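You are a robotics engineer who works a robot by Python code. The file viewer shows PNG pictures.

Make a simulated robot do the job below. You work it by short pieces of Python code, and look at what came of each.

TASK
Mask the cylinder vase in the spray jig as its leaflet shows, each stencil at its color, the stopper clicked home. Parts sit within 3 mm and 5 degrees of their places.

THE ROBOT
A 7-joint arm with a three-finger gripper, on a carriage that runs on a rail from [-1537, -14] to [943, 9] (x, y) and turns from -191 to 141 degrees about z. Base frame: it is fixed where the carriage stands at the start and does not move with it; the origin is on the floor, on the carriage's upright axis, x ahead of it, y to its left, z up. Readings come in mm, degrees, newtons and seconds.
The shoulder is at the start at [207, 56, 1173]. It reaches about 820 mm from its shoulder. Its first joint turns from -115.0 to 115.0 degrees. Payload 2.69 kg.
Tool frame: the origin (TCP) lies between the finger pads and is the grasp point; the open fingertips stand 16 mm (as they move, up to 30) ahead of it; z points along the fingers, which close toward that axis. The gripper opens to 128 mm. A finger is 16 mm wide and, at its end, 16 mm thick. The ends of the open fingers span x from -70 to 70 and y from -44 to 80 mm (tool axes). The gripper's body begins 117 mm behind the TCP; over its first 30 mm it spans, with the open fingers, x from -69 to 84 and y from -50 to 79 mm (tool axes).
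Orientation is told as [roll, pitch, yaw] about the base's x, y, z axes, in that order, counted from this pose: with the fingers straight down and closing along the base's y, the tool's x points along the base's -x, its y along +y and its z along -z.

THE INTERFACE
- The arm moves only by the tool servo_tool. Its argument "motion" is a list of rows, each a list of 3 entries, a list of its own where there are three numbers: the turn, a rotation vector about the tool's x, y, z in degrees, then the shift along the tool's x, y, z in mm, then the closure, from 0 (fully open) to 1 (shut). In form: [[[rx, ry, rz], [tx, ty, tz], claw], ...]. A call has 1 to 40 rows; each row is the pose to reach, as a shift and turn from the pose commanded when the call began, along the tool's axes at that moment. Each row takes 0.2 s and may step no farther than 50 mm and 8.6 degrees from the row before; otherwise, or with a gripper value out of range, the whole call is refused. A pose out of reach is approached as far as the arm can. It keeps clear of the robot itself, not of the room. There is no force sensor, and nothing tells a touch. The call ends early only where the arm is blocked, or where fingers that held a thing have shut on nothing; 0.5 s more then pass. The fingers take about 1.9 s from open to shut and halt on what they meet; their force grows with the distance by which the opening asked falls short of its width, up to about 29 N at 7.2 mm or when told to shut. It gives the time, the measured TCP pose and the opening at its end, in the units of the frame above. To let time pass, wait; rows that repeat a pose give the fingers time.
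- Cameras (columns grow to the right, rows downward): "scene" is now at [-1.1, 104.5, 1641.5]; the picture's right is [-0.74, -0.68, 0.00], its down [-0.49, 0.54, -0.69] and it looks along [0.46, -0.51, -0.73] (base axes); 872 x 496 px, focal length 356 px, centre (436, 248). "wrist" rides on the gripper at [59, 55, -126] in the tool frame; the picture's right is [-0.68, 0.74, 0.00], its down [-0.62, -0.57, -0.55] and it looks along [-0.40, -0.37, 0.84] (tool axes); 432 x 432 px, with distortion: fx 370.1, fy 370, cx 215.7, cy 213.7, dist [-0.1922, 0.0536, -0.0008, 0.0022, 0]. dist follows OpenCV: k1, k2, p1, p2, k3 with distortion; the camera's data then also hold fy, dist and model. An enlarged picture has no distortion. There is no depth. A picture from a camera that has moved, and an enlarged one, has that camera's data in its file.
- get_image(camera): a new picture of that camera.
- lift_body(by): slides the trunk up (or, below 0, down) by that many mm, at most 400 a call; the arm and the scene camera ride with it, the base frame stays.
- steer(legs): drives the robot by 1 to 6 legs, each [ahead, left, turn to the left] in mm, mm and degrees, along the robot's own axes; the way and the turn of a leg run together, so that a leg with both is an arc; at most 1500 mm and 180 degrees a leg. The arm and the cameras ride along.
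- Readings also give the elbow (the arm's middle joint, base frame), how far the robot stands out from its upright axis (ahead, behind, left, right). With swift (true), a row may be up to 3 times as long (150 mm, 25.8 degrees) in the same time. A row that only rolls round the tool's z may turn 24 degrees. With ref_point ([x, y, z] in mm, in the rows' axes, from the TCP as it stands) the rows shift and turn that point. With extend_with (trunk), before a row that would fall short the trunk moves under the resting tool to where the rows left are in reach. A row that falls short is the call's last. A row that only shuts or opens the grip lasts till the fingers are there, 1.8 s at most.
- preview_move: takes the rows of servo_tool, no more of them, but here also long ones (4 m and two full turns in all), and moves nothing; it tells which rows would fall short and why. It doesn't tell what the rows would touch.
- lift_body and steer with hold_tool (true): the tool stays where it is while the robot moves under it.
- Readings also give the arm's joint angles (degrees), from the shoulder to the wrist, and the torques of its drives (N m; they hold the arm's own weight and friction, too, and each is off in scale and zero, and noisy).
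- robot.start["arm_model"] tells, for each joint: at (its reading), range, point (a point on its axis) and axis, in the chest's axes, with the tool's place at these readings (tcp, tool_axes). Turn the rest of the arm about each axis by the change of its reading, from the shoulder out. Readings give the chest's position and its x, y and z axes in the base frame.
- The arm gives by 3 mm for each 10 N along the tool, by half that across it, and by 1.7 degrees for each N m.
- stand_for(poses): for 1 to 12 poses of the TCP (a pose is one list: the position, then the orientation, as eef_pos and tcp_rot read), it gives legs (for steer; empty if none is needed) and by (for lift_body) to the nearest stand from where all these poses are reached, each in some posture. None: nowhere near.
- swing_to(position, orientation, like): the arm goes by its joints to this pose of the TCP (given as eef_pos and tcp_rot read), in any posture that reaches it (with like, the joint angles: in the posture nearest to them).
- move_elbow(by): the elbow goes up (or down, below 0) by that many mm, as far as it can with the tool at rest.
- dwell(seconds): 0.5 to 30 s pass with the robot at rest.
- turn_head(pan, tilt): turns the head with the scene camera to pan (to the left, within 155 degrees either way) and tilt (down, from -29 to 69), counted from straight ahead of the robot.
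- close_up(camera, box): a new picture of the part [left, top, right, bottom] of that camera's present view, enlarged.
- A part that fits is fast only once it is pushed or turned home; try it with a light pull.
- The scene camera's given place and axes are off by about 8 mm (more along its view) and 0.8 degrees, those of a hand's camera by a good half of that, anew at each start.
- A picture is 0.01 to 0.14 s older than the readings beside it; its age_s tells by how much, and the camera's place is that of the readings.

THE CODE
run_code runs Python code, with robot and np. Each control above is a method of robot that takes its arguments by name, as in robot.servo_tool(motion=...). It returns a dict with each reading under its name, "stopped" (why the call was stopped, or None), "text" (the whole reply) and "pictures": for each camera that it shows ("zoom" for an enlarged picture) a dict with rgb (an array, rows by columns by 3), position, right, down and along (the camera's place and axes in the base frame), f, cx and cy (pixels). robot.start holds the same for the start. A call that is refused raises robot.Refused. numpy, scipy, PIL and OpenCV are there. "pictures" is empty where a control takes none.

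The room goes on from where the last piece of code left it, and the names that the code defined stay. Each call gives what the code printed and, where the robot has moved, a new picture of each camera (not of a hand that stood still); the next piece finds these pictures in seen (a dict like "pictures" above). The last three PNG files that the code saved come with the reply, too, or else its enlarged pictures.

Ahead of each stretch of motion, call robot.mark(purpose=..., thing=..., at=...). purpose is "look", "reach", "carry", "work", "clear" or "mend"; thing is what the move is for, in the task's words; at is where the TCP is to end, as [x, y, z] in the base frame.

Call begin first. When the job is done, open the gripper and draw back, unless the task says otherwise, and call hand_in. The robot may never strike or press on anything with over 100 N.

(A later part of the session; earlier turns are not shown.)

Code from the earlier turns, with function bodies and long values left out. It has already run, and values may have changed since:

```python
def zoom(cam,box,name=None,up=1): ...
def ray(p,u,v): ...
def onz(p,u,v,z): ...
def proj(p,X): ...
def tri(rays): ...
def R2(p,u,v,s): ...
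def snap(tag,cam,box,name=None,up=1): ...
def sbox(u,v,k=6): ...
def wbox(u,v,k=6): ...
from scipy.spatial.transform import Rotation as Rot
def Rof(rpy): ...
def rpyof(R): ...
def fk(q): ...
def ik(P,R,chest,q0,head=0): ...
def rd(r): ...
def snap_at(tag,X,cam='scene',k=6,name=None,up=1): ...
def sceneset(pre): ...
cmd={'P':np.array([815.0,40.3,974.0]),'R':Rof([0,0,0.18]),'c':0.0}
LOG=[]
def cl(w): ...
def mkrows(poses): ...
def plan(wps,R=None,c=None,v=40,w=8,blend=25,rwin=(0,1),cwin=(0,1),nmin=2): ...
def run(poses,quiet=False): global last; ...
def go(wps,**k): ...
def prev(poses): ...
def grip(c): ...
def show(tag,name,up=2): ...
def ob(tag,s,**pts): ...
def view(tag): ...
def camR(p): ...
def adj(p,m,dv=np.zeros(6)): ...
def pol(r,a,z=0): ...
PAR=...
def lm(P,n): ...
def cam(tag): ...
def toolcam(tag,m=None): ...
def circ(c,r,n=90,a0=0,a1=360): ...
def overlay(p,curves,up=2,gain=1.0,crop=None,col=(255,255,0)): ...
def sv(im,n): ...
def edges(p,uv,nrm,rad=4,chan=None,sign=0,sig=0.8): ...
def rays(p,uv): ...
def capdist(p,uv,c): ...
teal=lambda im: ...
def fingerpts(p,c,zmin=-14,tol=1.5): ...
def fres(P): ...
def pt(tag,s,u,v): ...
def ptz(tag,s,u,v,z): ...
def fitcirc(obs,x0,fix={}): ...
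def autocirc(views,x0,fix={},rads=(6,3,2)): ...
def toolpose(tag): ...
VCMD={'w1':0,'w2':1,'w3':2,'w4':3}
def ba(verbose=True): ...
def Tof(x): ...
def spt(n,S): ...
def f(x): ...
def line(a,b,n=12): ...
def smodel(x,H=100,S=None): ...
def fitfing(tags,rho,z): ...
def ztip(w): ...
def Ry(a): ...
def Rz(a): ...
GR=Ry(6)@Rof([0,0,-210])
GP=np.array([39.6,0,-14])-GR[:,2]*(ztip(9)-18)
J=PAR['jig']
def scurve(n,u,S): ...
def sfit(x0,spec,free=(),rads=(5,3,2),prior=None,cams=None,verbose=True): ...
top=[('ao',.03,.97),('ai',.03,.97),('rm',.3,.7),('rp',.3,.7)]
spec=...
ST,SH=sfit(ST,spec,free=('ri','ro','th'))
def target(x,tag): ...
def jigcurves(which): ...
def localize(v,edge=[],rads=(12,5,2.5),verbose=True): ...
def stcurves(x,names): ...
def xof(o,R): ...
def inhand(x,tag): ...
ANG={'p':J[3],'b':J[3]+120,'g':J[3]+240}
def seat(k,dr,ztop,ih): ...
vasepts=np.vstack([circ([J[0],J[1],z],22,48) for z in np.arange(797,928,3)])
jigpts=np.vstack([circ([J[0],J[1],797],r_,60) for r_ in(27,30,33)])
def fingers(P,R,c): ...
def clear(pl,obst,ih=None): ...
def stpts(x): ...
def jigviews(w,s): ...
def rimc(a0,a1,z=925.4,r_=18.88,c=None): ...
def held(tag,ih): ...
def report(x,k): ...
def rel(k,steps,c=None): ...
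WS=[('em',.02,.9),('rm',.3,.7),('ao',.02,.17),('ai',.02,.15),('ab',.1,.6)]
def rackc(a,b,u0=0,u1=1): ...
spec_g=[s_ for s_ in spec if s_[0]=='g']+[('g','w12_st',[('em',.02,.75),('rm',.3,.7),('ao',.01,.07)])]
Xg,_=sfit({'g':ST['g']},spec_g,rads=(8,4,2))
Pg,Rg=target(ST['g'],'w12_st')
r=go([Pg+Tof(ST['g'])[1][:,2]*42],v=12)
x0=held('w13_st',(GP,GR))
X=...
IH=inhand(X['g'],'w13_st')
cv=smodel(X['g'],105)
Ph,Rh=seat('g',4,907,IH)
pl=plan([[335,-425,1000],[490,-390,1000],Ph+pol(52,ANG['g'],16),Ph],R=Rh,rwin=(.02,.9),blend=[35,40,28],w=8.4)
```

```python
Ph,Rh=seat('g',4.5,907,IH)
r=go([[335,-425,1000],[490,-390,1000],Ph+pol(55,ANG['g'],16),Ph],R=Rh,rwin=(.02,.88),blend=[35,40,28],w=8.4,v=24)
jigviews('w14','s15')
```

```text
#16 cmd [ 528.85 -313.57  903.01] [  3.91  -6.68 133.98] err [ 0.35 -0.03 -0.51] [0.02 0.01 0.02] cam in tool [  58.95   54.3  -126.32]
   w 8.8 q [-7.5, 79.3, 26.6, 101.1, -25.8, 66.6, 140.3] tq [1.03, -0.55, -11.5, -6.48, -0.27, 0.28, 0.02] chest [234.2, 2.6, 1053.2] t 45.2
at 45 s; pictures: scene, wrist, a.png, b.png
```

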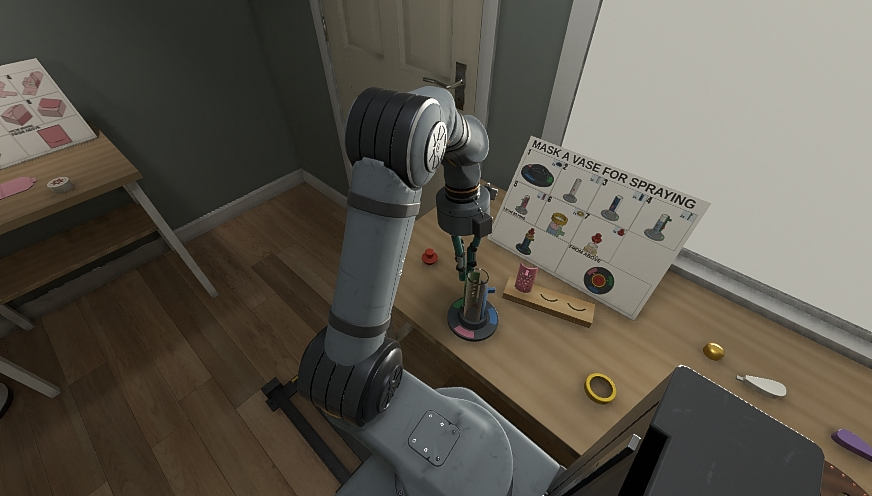

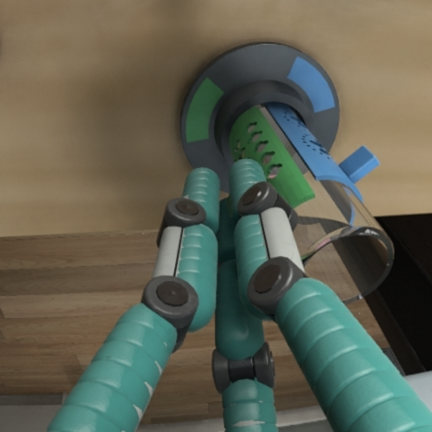

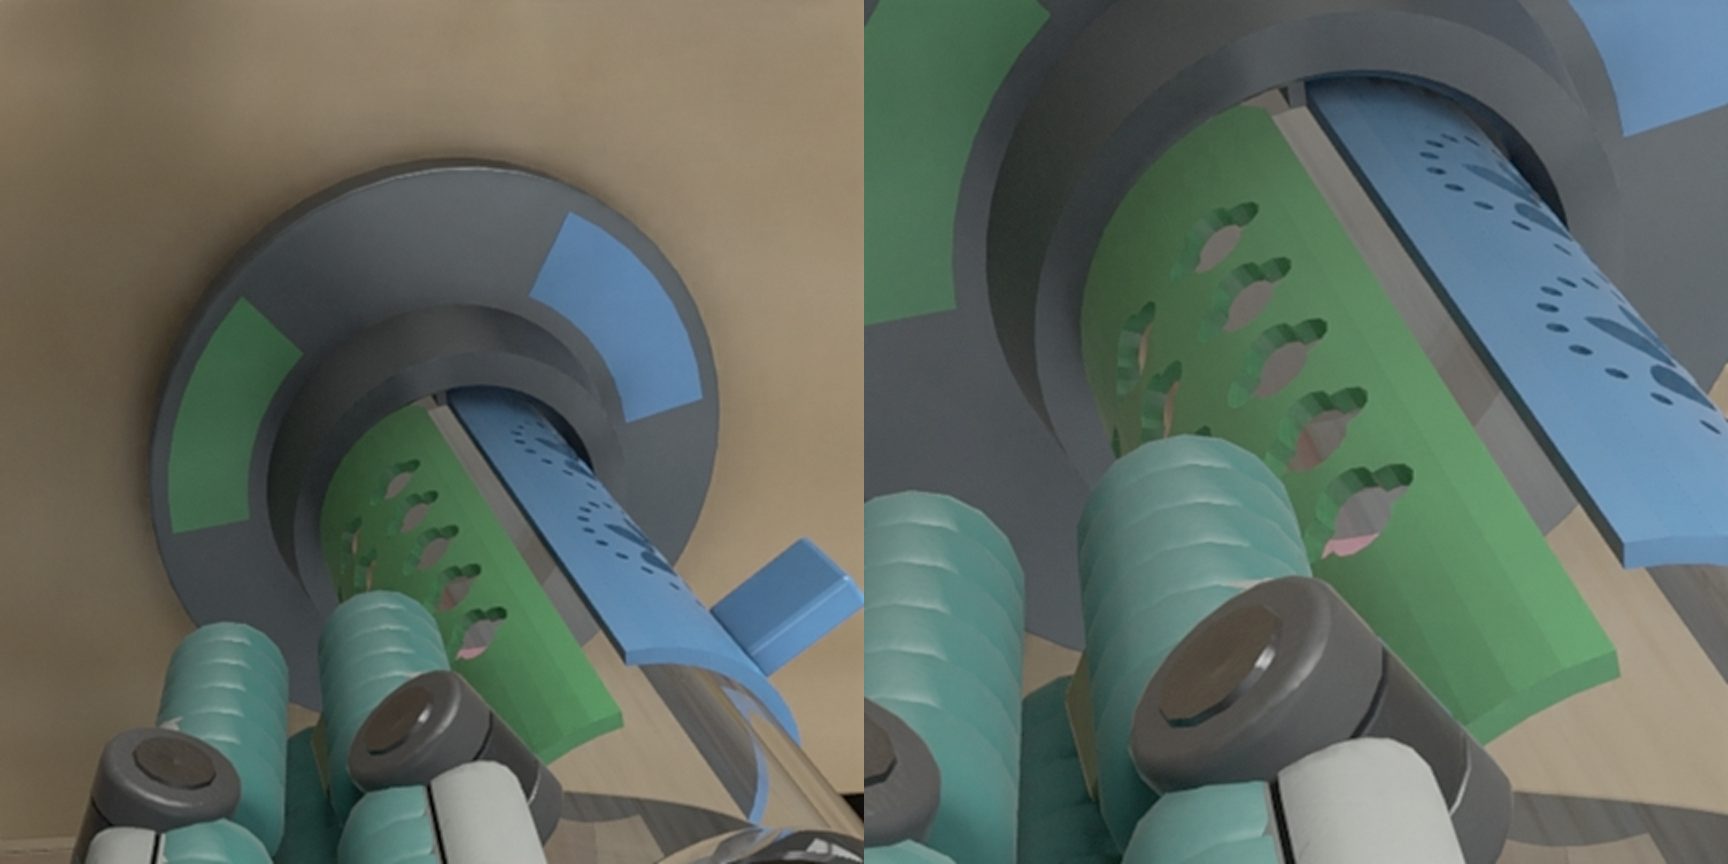

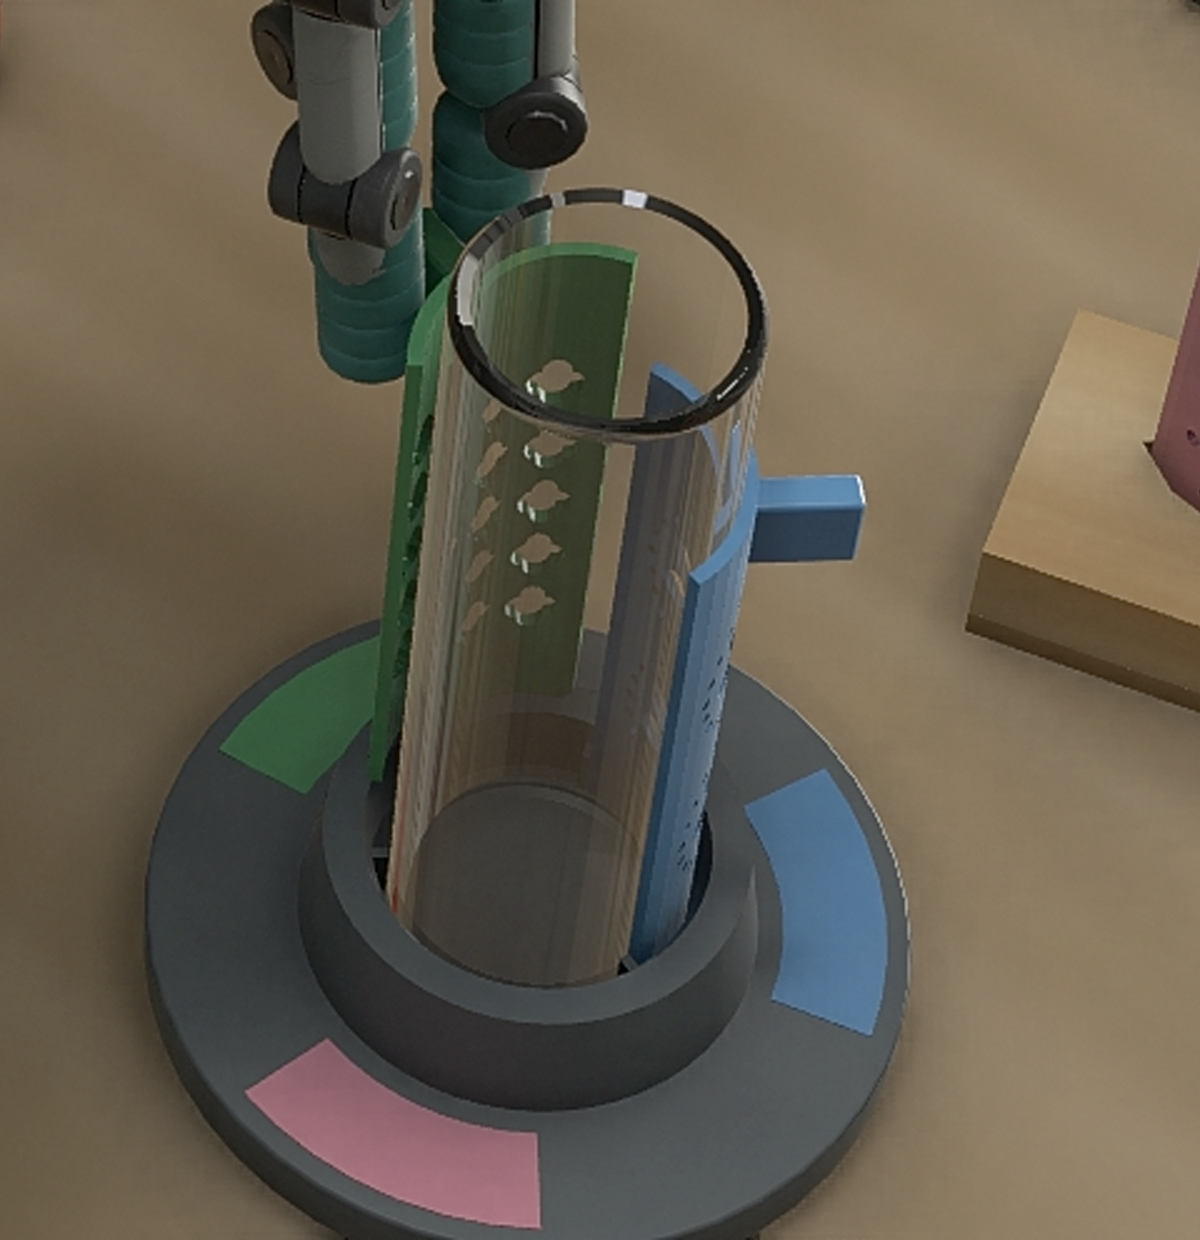

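```python
snap('w14_rim','wrist',wbox(335,230,2.6))
localize('w14',[('w14_jig',jigcurves('gb'))]);localize('s15',[('s15_jig',jigcurves('bp'))])
xr,e=autocirc([('w14_rim',150,320),('s15_jig',240,380),('s15_jig',60,170)],[J[0],J[1],925.4,18.95],rads=(5,3,2));print('rim',xr,e)
x0=held('w14_st',IH)
X,_=sfit({'g':x0,'b':ST['b']},[('g','w14_st',WS),('g','s15_jig',[('ep',.03,.95),('fp',.03,.95),('rp',.3,.7),('ao',.7,.98)]),
  ('b','w14_st',[('fp',.03,.85),('rp',.3,.7),('ai',.85,.98)]),('b','w14_rim',[('ai',.5,.98),('ao',.2,.4)]),('b','s15_jig',[('fm',.03,.85),('em',.03,.85),('rm',.3,.7),('ao',.03,.3)])],rads=(4,3,2),prior=1.)
report(x0,'g');report(X['g'],'g');report(X['b'],'b')
cv=smodel(X['g'],105)+smodel(X['b'],105)
sv(np.hstack([overlay(cam('w14_st'),cv,2,1.4),overlay(cam('s15_jig'),cv,3,1.4,[300,80,588,368])]),'a.png')
```

```text
w14 n 64 med 0.05 inl 1.0 tool err [ 0.03 -0.52  0.17] [-0.17 -0.05  0.1 ]
s15 n 58 med 0.05 inl 1.0 [-0.02  0.03  0.11 -0.01  0.   -0.01]
rim [ 482.53 -300.19  925.31   19.02] 0.08
g [ 486.88 -302.51  906.67   -0.35   -0.14  345.16] +- [0.08 0.12 0.17 0.06 0.05 0.17]
b [ 482.6  -300.    890.18   -0.86   -0.48  223.51] +- [0.11 0.16 0.17 0.66 0.48 0.23]
{} [('g', 's15_jig', 'fp', -0.3, 0.5), ('g', 's15_jig', 'ao', -0.5, 0.5), ('b', 'w14_rim', 'ai', -0.4, 0.6)]
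top centre (rad,tan,z) [  4.66  -0.56 907.1 ] | r 25.62 a -48.1 | r 26.98 a -1.1 | r 24.79 a 46.6 
bottom centre (rad,tan,z) [  4.84  -0.83 802.1 ] | r 25.94 a -48.2 | r 27.16 a -1.7 | r 24.72 a 45.9 
top centre (rad,tan,z) [  4.29  -0.75 906.67] | r 25.56 a -48.2 | r 26.60 a -0.8 | r 24.34 a 47.7 
bottom centre (rad,tan,z) [  4.72  -1.29 801.67] | r 26.25 a -48.3 | r 27.04 a -1.9 | r 24.23 a 46.1 
top centre (rad,tan,z) [ -0.18  -0.7  890.18] | r 22.80 a -58.2 | r 22.15 a -2.4 | r 21.63 a 54.9 
bottom centre (rad,tan,z) [  0.28   1.04 785.19] | r 21.61 a -54.7 | r 22.61 a 2.0 | r 23.33 a 56.4
at 45 s; pictures: a.png
```

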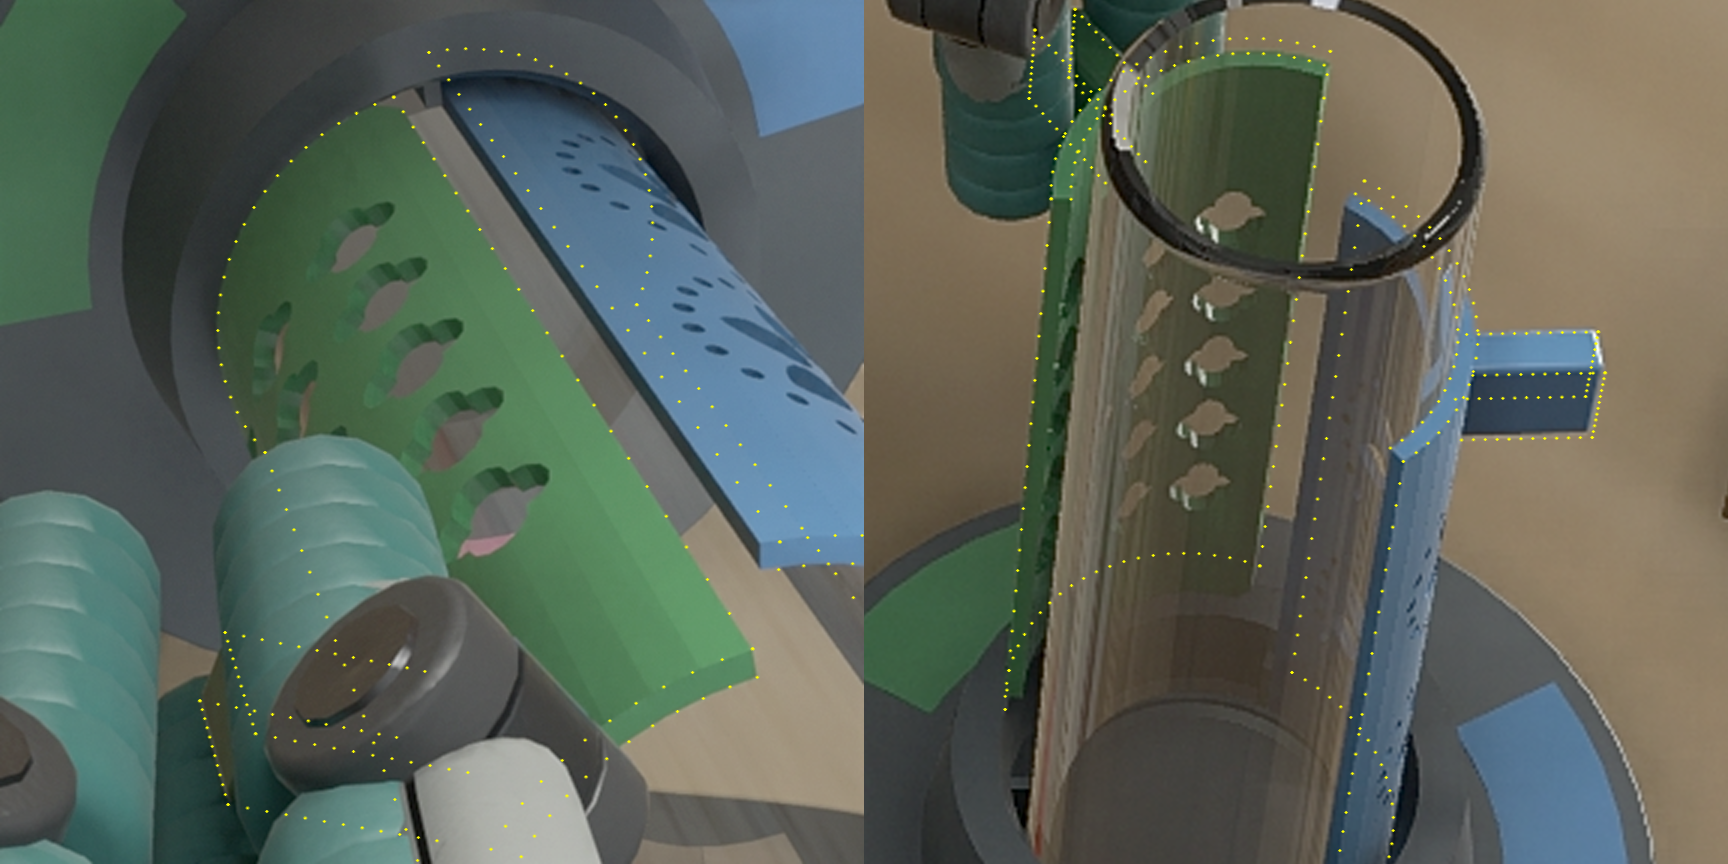

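```python
def correct(x,k,steps,frac=None):
    """rows that take the held part from its measured pose x to (rad,tan,ztop) steps, squared to the seat"""
    o,R=Tof(x);out=[]
    for i,(dr,dt,z) in enumerate(steps):
        od=np.r_[J[:2],0]+Rz(ANG[k])@[dr,dt,z];rv=Rot.from_matrix(Rz(ANG[k])@R.T).as_rotvec()
        dR=Rot.from_rotvec(rv*min(1,(i+1)/2)).as_matrix()
        out.append((od+dR@(cmd['P']-o),dR@cmd['R'],cmd['c']))
    return out
xg=.75*X['g']+.25*x0;IH=inhand(xg,'w14_st')
r=run(correct(xg,'g',[(3,-.3,906.3),(1.6,.1,905.2),(.7,.1,903.5),(.4,.1,901.5),(.4,.1,899.6)]))
jigviews('w15','s16')
localize('w15',[('w15_jig',jigcurves('gb'))]);localize('s16',[('s16_jig',jigcurves('bp'))])
x0=held('w15_st',IH);X,_=sfit({'g':x0},[('g','w15_st',WS),('g','s16_jig',[('ep',.03,.9),('rp',.3,.7),('ao',.8,.98)])],rads=(3,2),prior=1.5);report(x0,'g');report(X['g'],'g')
```

```text
#17 cmd [ 525.07 -312.26  895.69] [  3.78  -6.98 133.22] err [ 0.63 -0.64 -0.79] [0.01 0.31 0.01] cam in tool [  59.63   54.03 -126.63]
   w 8.8 q [-7.7, 79.9, 27.3, 101.8, -25.8, 65.5, 141.4] tq [0.14, -0.03, -12.0, -5.91, -0.1, 0.2, 0.07] chest [234.2, 2.7, 1053.2] t 46.5
w15 n 64 med 0.06 inl 1.0 tool err [-0.08  0.06  0.66] [-0.03  0.19  0.07]
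s16 n 58 med 0.06 inl 1.0 [-0.01  0.04  0.11 -0.01 -0.   -0.01]
g [ 483.15 -300.    900.11    0.1     0.24  344.34] +- [0.08 0.12 0.16 0.06 0.05 0.2 ]
{} []
top centre (rad,tan,z) [  0.16   0.65 900.3 ] | r 21.86 a -54.9 | r 22.48 a 1.6 | r 22.94 a 56.8 
bottom centre (rad,tan,z) [ -0.34   0.78 795.3 ] | r 21.48 a -55.8 | r 21.98 a 2.0 | r 22.78 a 58.0 
top centre (rad,tan,z) [  0.02   0.65 900.11] | r 21.79 a -55.0 | r 22.35 a 1.8 | r 22.86 a 57.2 
bottom centre (rad,tan,z) [ -0.45   0.7  795.12] | r 21.48 a -56.0 | r 21.88 a 2.0 | r 22.65 a 58.3
at 47 s; pictures: scene, wrist, a.png, b.png
```

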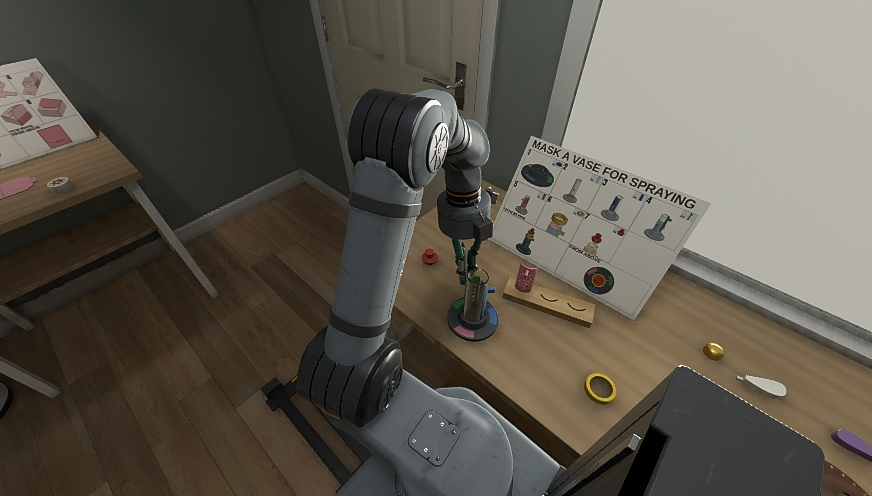

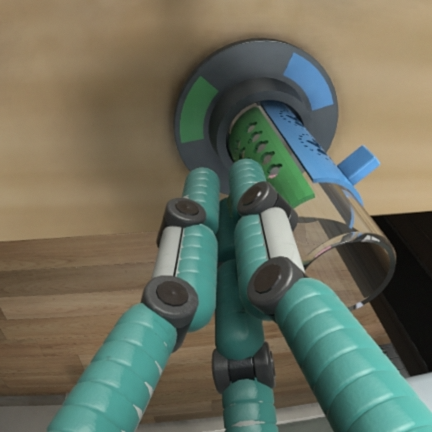

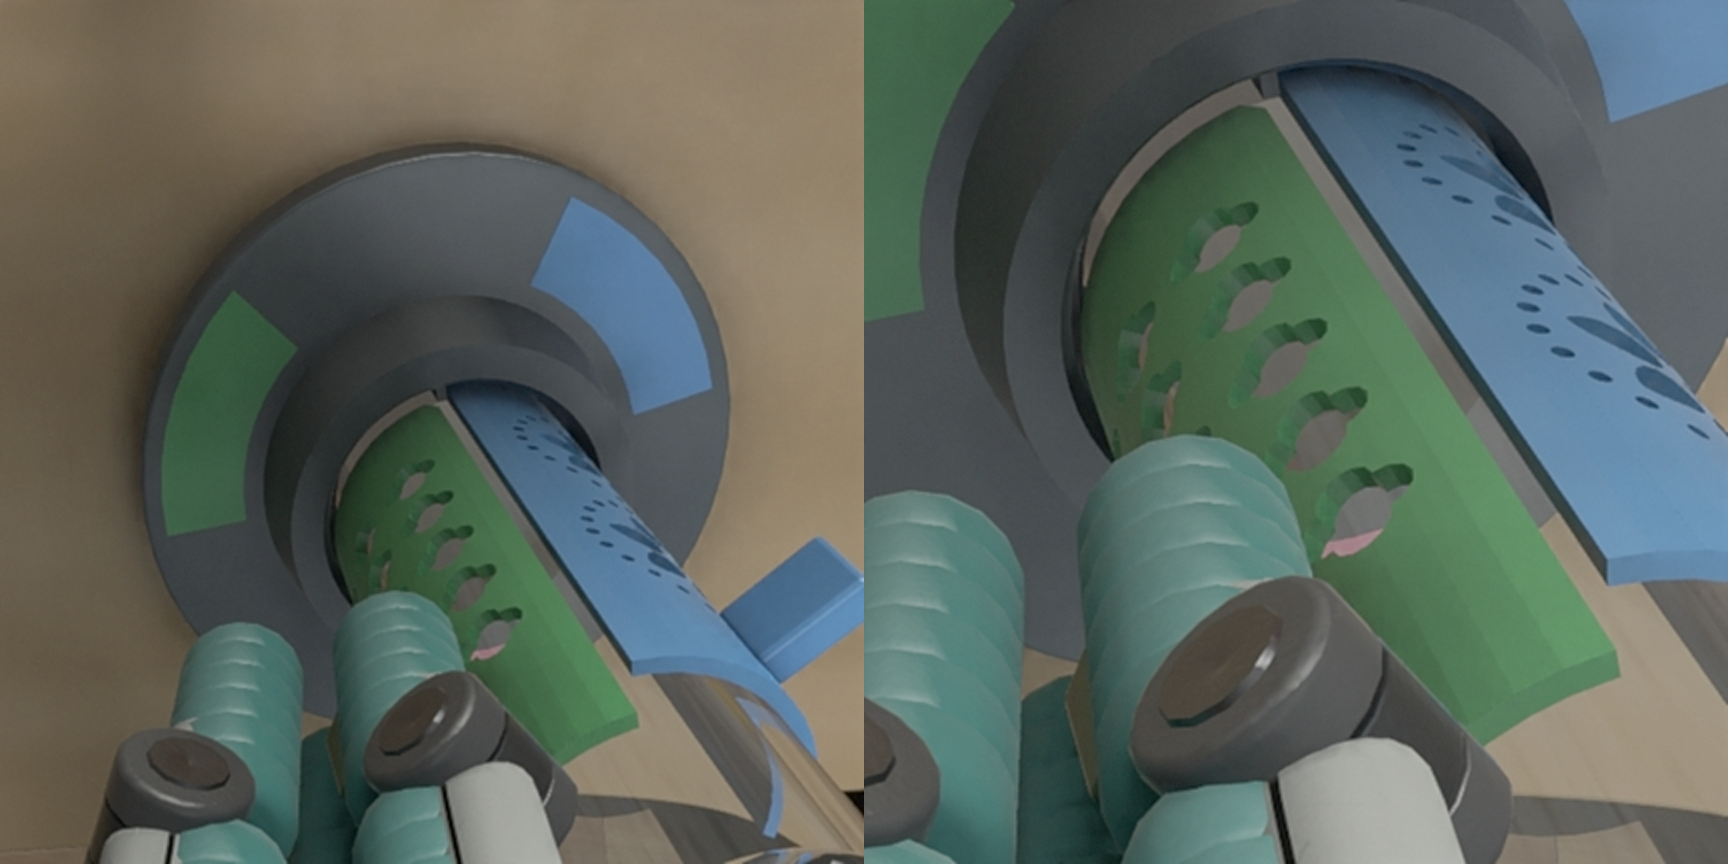

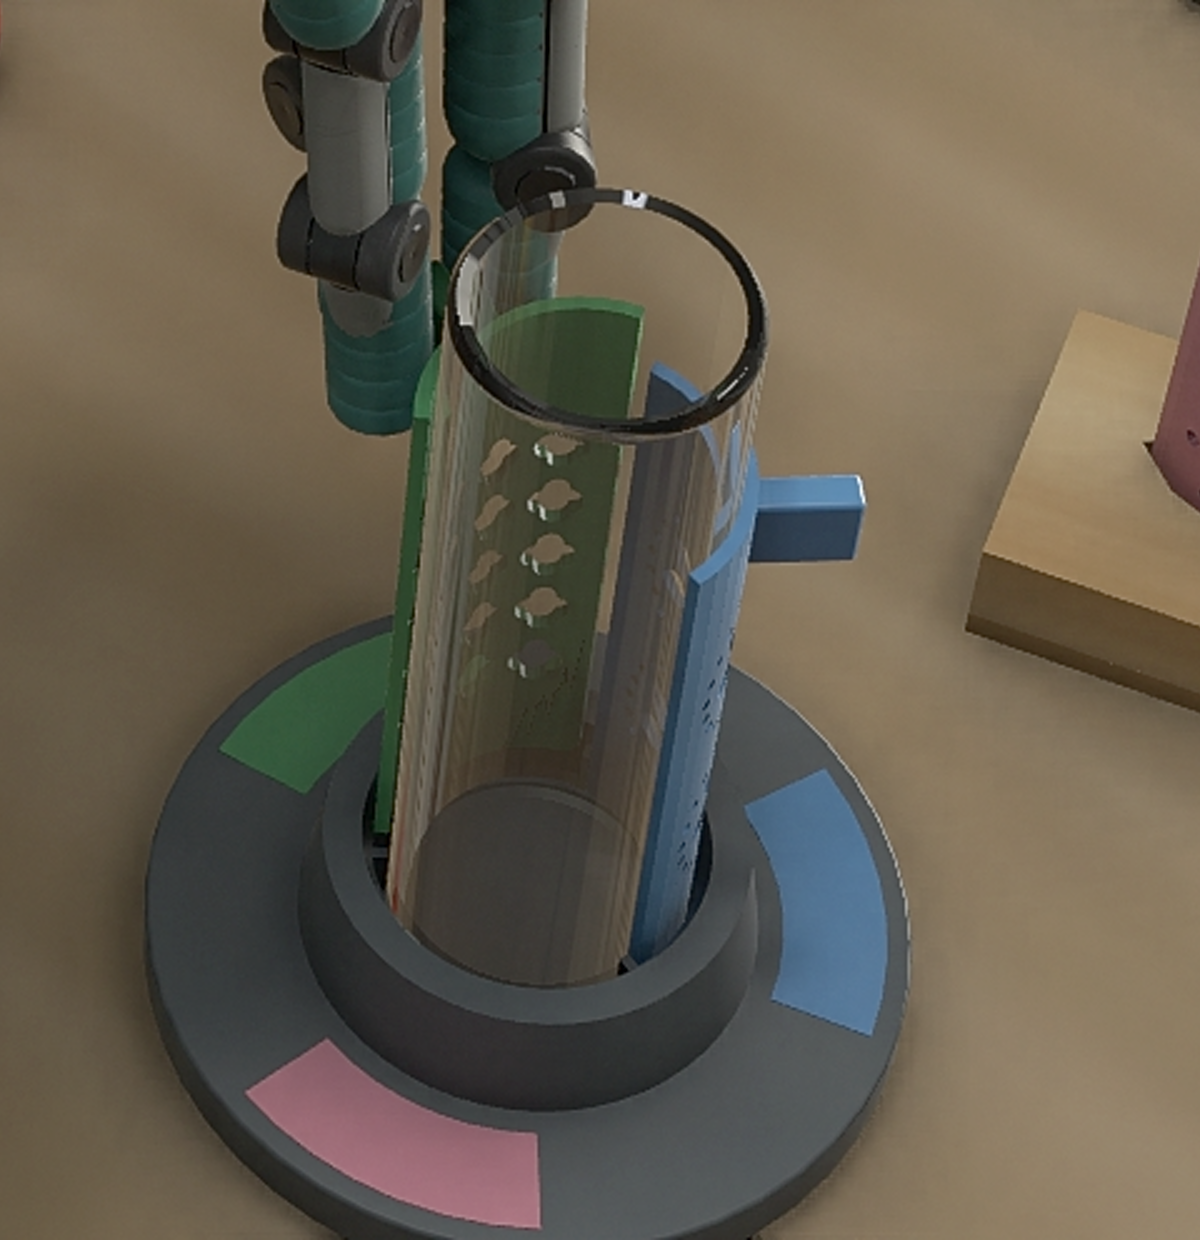

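```python
r=run(rel('g',[(.3,-.5,-1.0),(.3,-.5,-3.2),(.3,-.5,-5.6),(.3,-.5,-8),(.3,-.5,-10.0)]))
jigviews('w16','s17')
localize('w16',[('w16_jig',jigcurves('gb'))]);localize('s17',[('s17_jig',jigcurves('bp'))])
x0=held('w16_st',IH);X,_=sfit({'g':x0},[('g','w16_st',WS[:4]),('g','s17_jig',[('ep',.03,.85),('rp',.3,.7),('ao',.8,.98)])],rads=(3,2),prior=1.5);report(x0,'g');report(X['g'],'g')
```

```text
#18 cmd [ 525.22 -312.82  885.69] [  3.78  -6.98 133.22] err [-0.62  0.42 -0.99] [ 0.01  0.31 -0.09] cam in tool [  59.45   54.4  -126.89]
   w 8.8 q [-8.2, 80.4, 28.5, 102.3, -25.3, 63.5, 142.3] tq [0.13, -0.19, -11.75, -5.93, -0.11, 0.15, 0.05] chest [234.1, 2.8, 1053.2] t 47.9
w16 n 64 med 0.08 inl 1.0 tool err [-0.28  0.29  1.19] [-0.06  0.23  0.06]
s17 n 58 med 0.01 inl 1.0 [-0.02  0.03  0.11 -0.01 -0.   -0.01]
g [ 483.12 -300.32  890.67    0.07    0.27  344.32] +- [0.11 0.16 0.2  0.52 0.38 0.23]
{} []
top centre (rad,tan,z) [  0.21   0.33 890.84] | r 22.15 a -55.3 | r 22.52 a 0.8 | r 22.70 a 56.2 
bottom centre (rad,tan,z) [ -0.33   0.39 785.85] | r 21.80 a -56.4 | r 21.98 a 1.0 | r 22.45 a 57.4 
top centre (rad,tan,z) [  0.08   0.33 890.67] | r 22.08 a -55.4 | r 22.39 a 1.0 | r 22.63 a 56.7 
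bottom centre (rad,tan,z) [ -0.44   0.32 785.67] | r 21.80 a -56.5 | r 21.87 a 1.0 | r 22.34 a 57.8
at 48 s; pictures: scene, wrist, a.png, b.png
```

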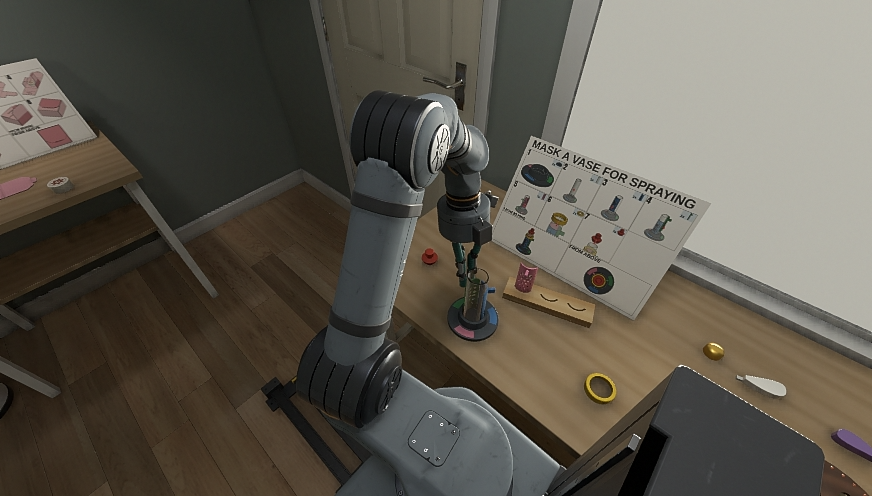

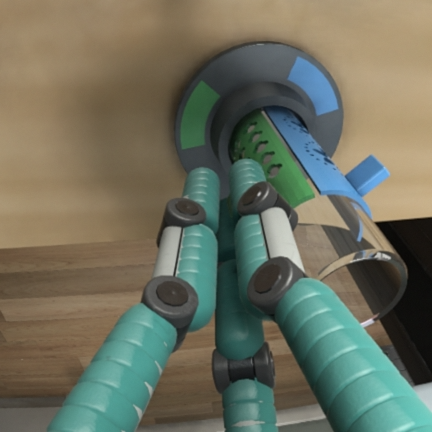

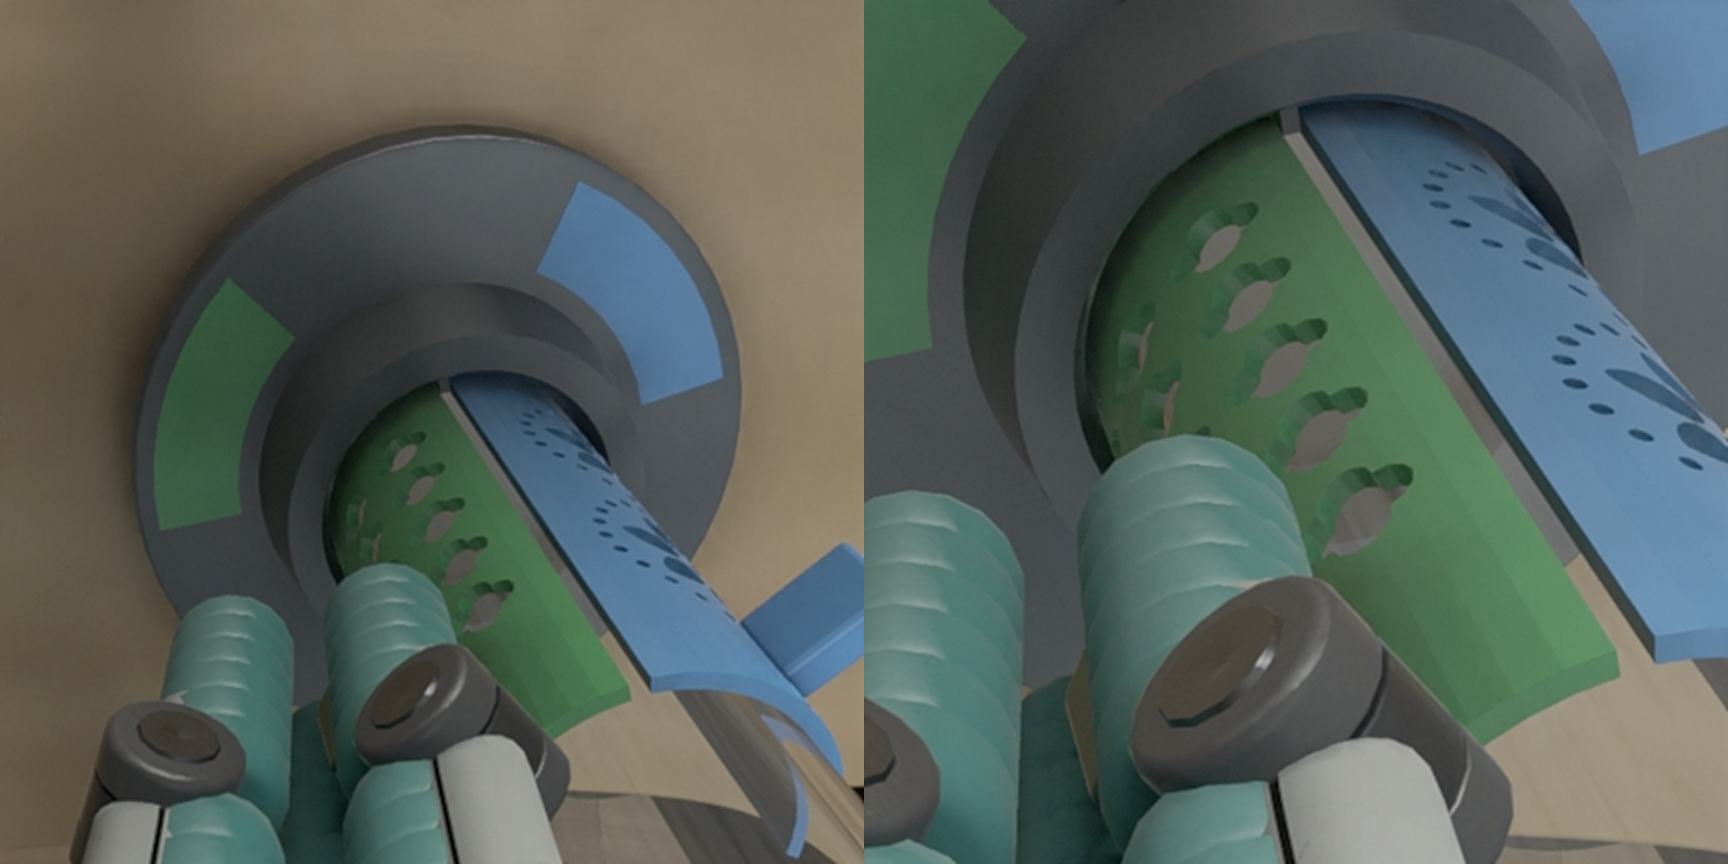

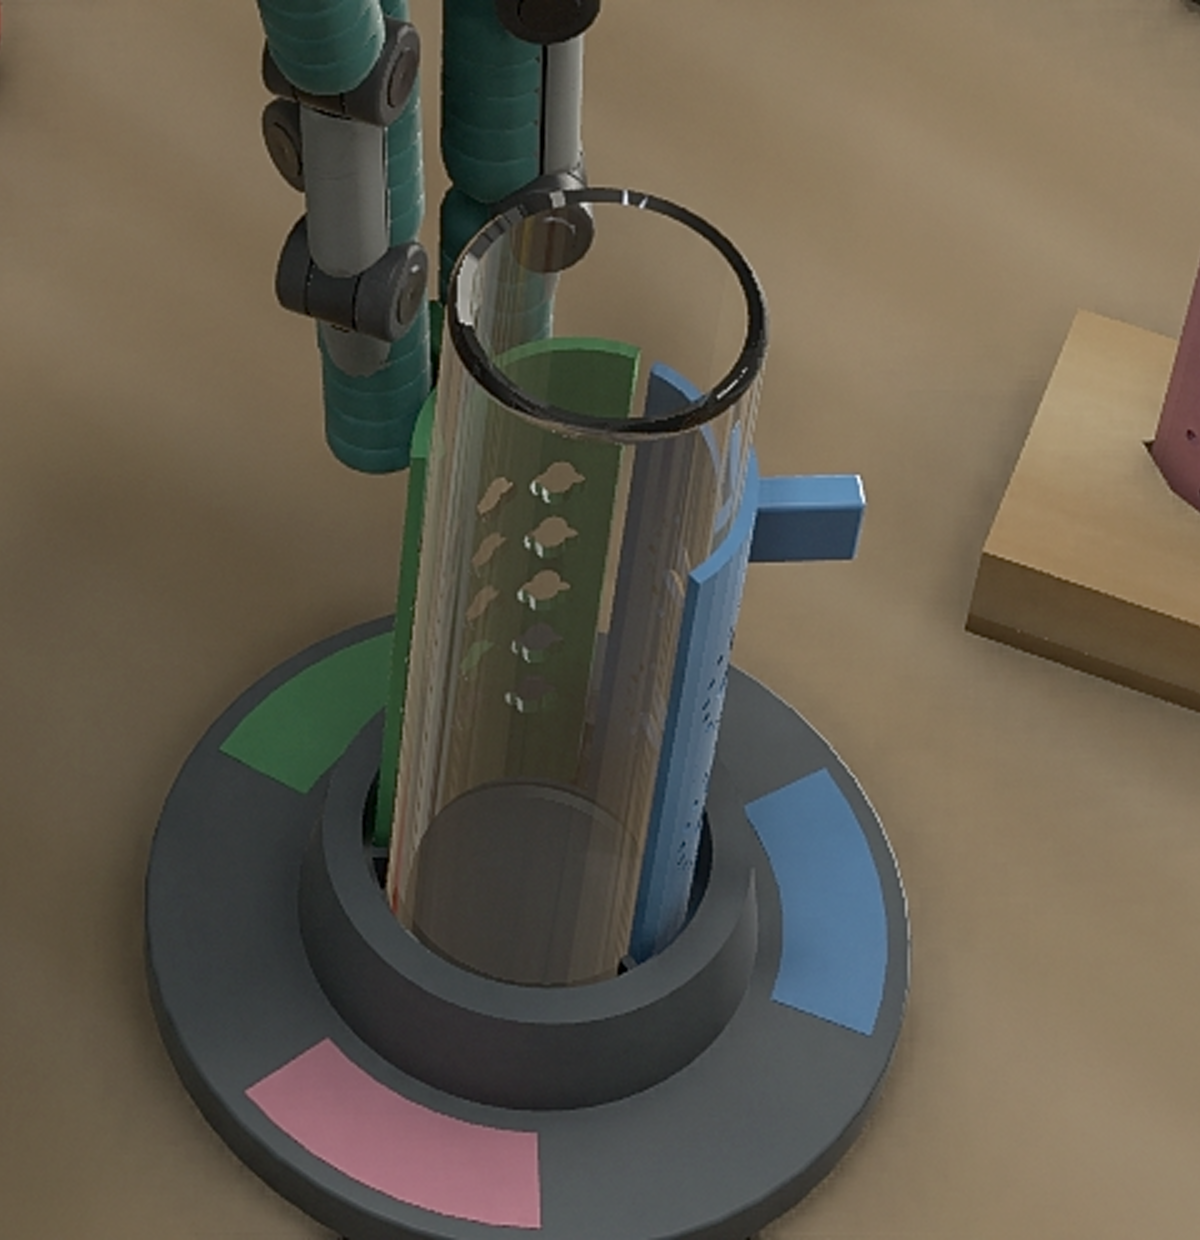

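```python
snap_at('s17_rack',[400,-450,820])
Xp,_=sfit({'p':ST['p']},[('p','s17_rack',top+[('em',.02,.78),('ep',.02,.78)])],rads=(3,2),prior=2);print(Xp['p']-ST['p'])
robot.mark(purpose='clear',thing='green stencil',at=(cmd['P']+pol(30,ANG['g'],3)).tolist())
grip(cl(14.5))
ST['g']=np.array([J[0],J[1],890.3,0,0,ANG['g']])
o,R=Tof(ST['p']);Pg,Rg=o+R@GP,R@GR
P0=cmd['P'].copy()
back=[(P0+pol(d,ANG['g']),cmd['R'],cl(w)) for d,w in((1.5,15),(5,19),(12,24),(20,28))]
sav=dict(cmd);cmd['P'],cmd['R'],cmd['c']=back[-1]
pl=plan([P0+pol(42,ANG['g']-15,12),[505,-395,930],Pg-Rg[:,2]*62,Pg-Rg[:,2]*38],R=Rg,rwin=(0,.92),blend=[15,30,20],w=8.4);cmd.update(sav)
clear(back+pl,dict(pink=stpts(ST['p']),green=stpts(ST['g']),blue=stpts(ST['b']),vase=vasepts))
robot.mark(purpose='reach',thing='pink stencil',at=Pg.tolist())
r=run(back+pl);VCMD['w17']=len(LOG)-1
snap('w17_st','wrist',wbox(235,165,2.5),'a.png',2.5)
snap('w17_top','wrist',wbox(262,95,3),'b.png',2.5)
snap_at('s18_jig',[482.8,-300.4,850],'scene',6,'c.png',2);
```

```text
p [ 441.78 -451.57  875.56   -2.34   -0.92  108.21] +- [0.22 0.47 0.49 0.49 0.24 0.46]
{} [('p', 's17_rack', 'ao', 1.5, 1.5), ('p', 's17_rack', 'ai', 0.1, 0.5)]
[-0.18 -1.19 -0.05  0.06 -0.34  0.04]
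#19 cmd [ 525.22 -312.82  885.69] [  3.78  -6.98 133.22] err [-0.52  0.52 -1.29] [ 0.01  0.31 -0.09] cam in tool [  59.54   54.31 -126.71]
   w 14.3 q [-8.2, 80.4, 28.6, 102.3, -25.3, 63.5, 142.4] tq [0.66, -0.48, -11.94, -6.27, -0.17, 0.27, 0.03] chest [234.2, 2.7, 1053.2] t 48.5
pink fingers [114, 113, 112, 113, 113, 112, 110, 104, 95, 87, 79, 73, 64, 54, 44, 38, 33, 31, 30, 30, 26, 17, 12, 10]
green fingers [5, 7, 9, 14, 14, 13, 14, 14, 15, 24, 29, 37, 47, 50, 49, 50, 52, 57, 65, 75, 84, 86, 86, 86]
blue fingers [17, 19, 24, 31, 33, 39, 49, 45, 36, 31, 31, 37, 46, 52, 50, 49, 50, 51, 51, 55, 61, 61, 61, 61]
vase fingers [7, 10, 16, 23, 24, 26, 30, 31, 27, 27, 30, 36, 44, 49, 47, 46, 46, 48, 54, 62, 71, 73, 73, 73]
#20 cmd [ 427.73 -406.67  907.06] [   4.08   -7.42 -102.08] err [-0.53  0.17  0.54] [ 0.13  0.05 -0.03] cam in tool [  59.02   55.05 -126.66]
   w 28.5 q [13.3, 82.1, 21.0, 109.5, -8.1, 48.7, -9.3] tq [0.02, -0.07, -10.7, -6.2, 0.18, -0.11, 0.05] chest [234.1, 2.8, 1052.7] t 53.9
at 54 s; pictures: scene, wrist, a.png, b.png, c.png
```

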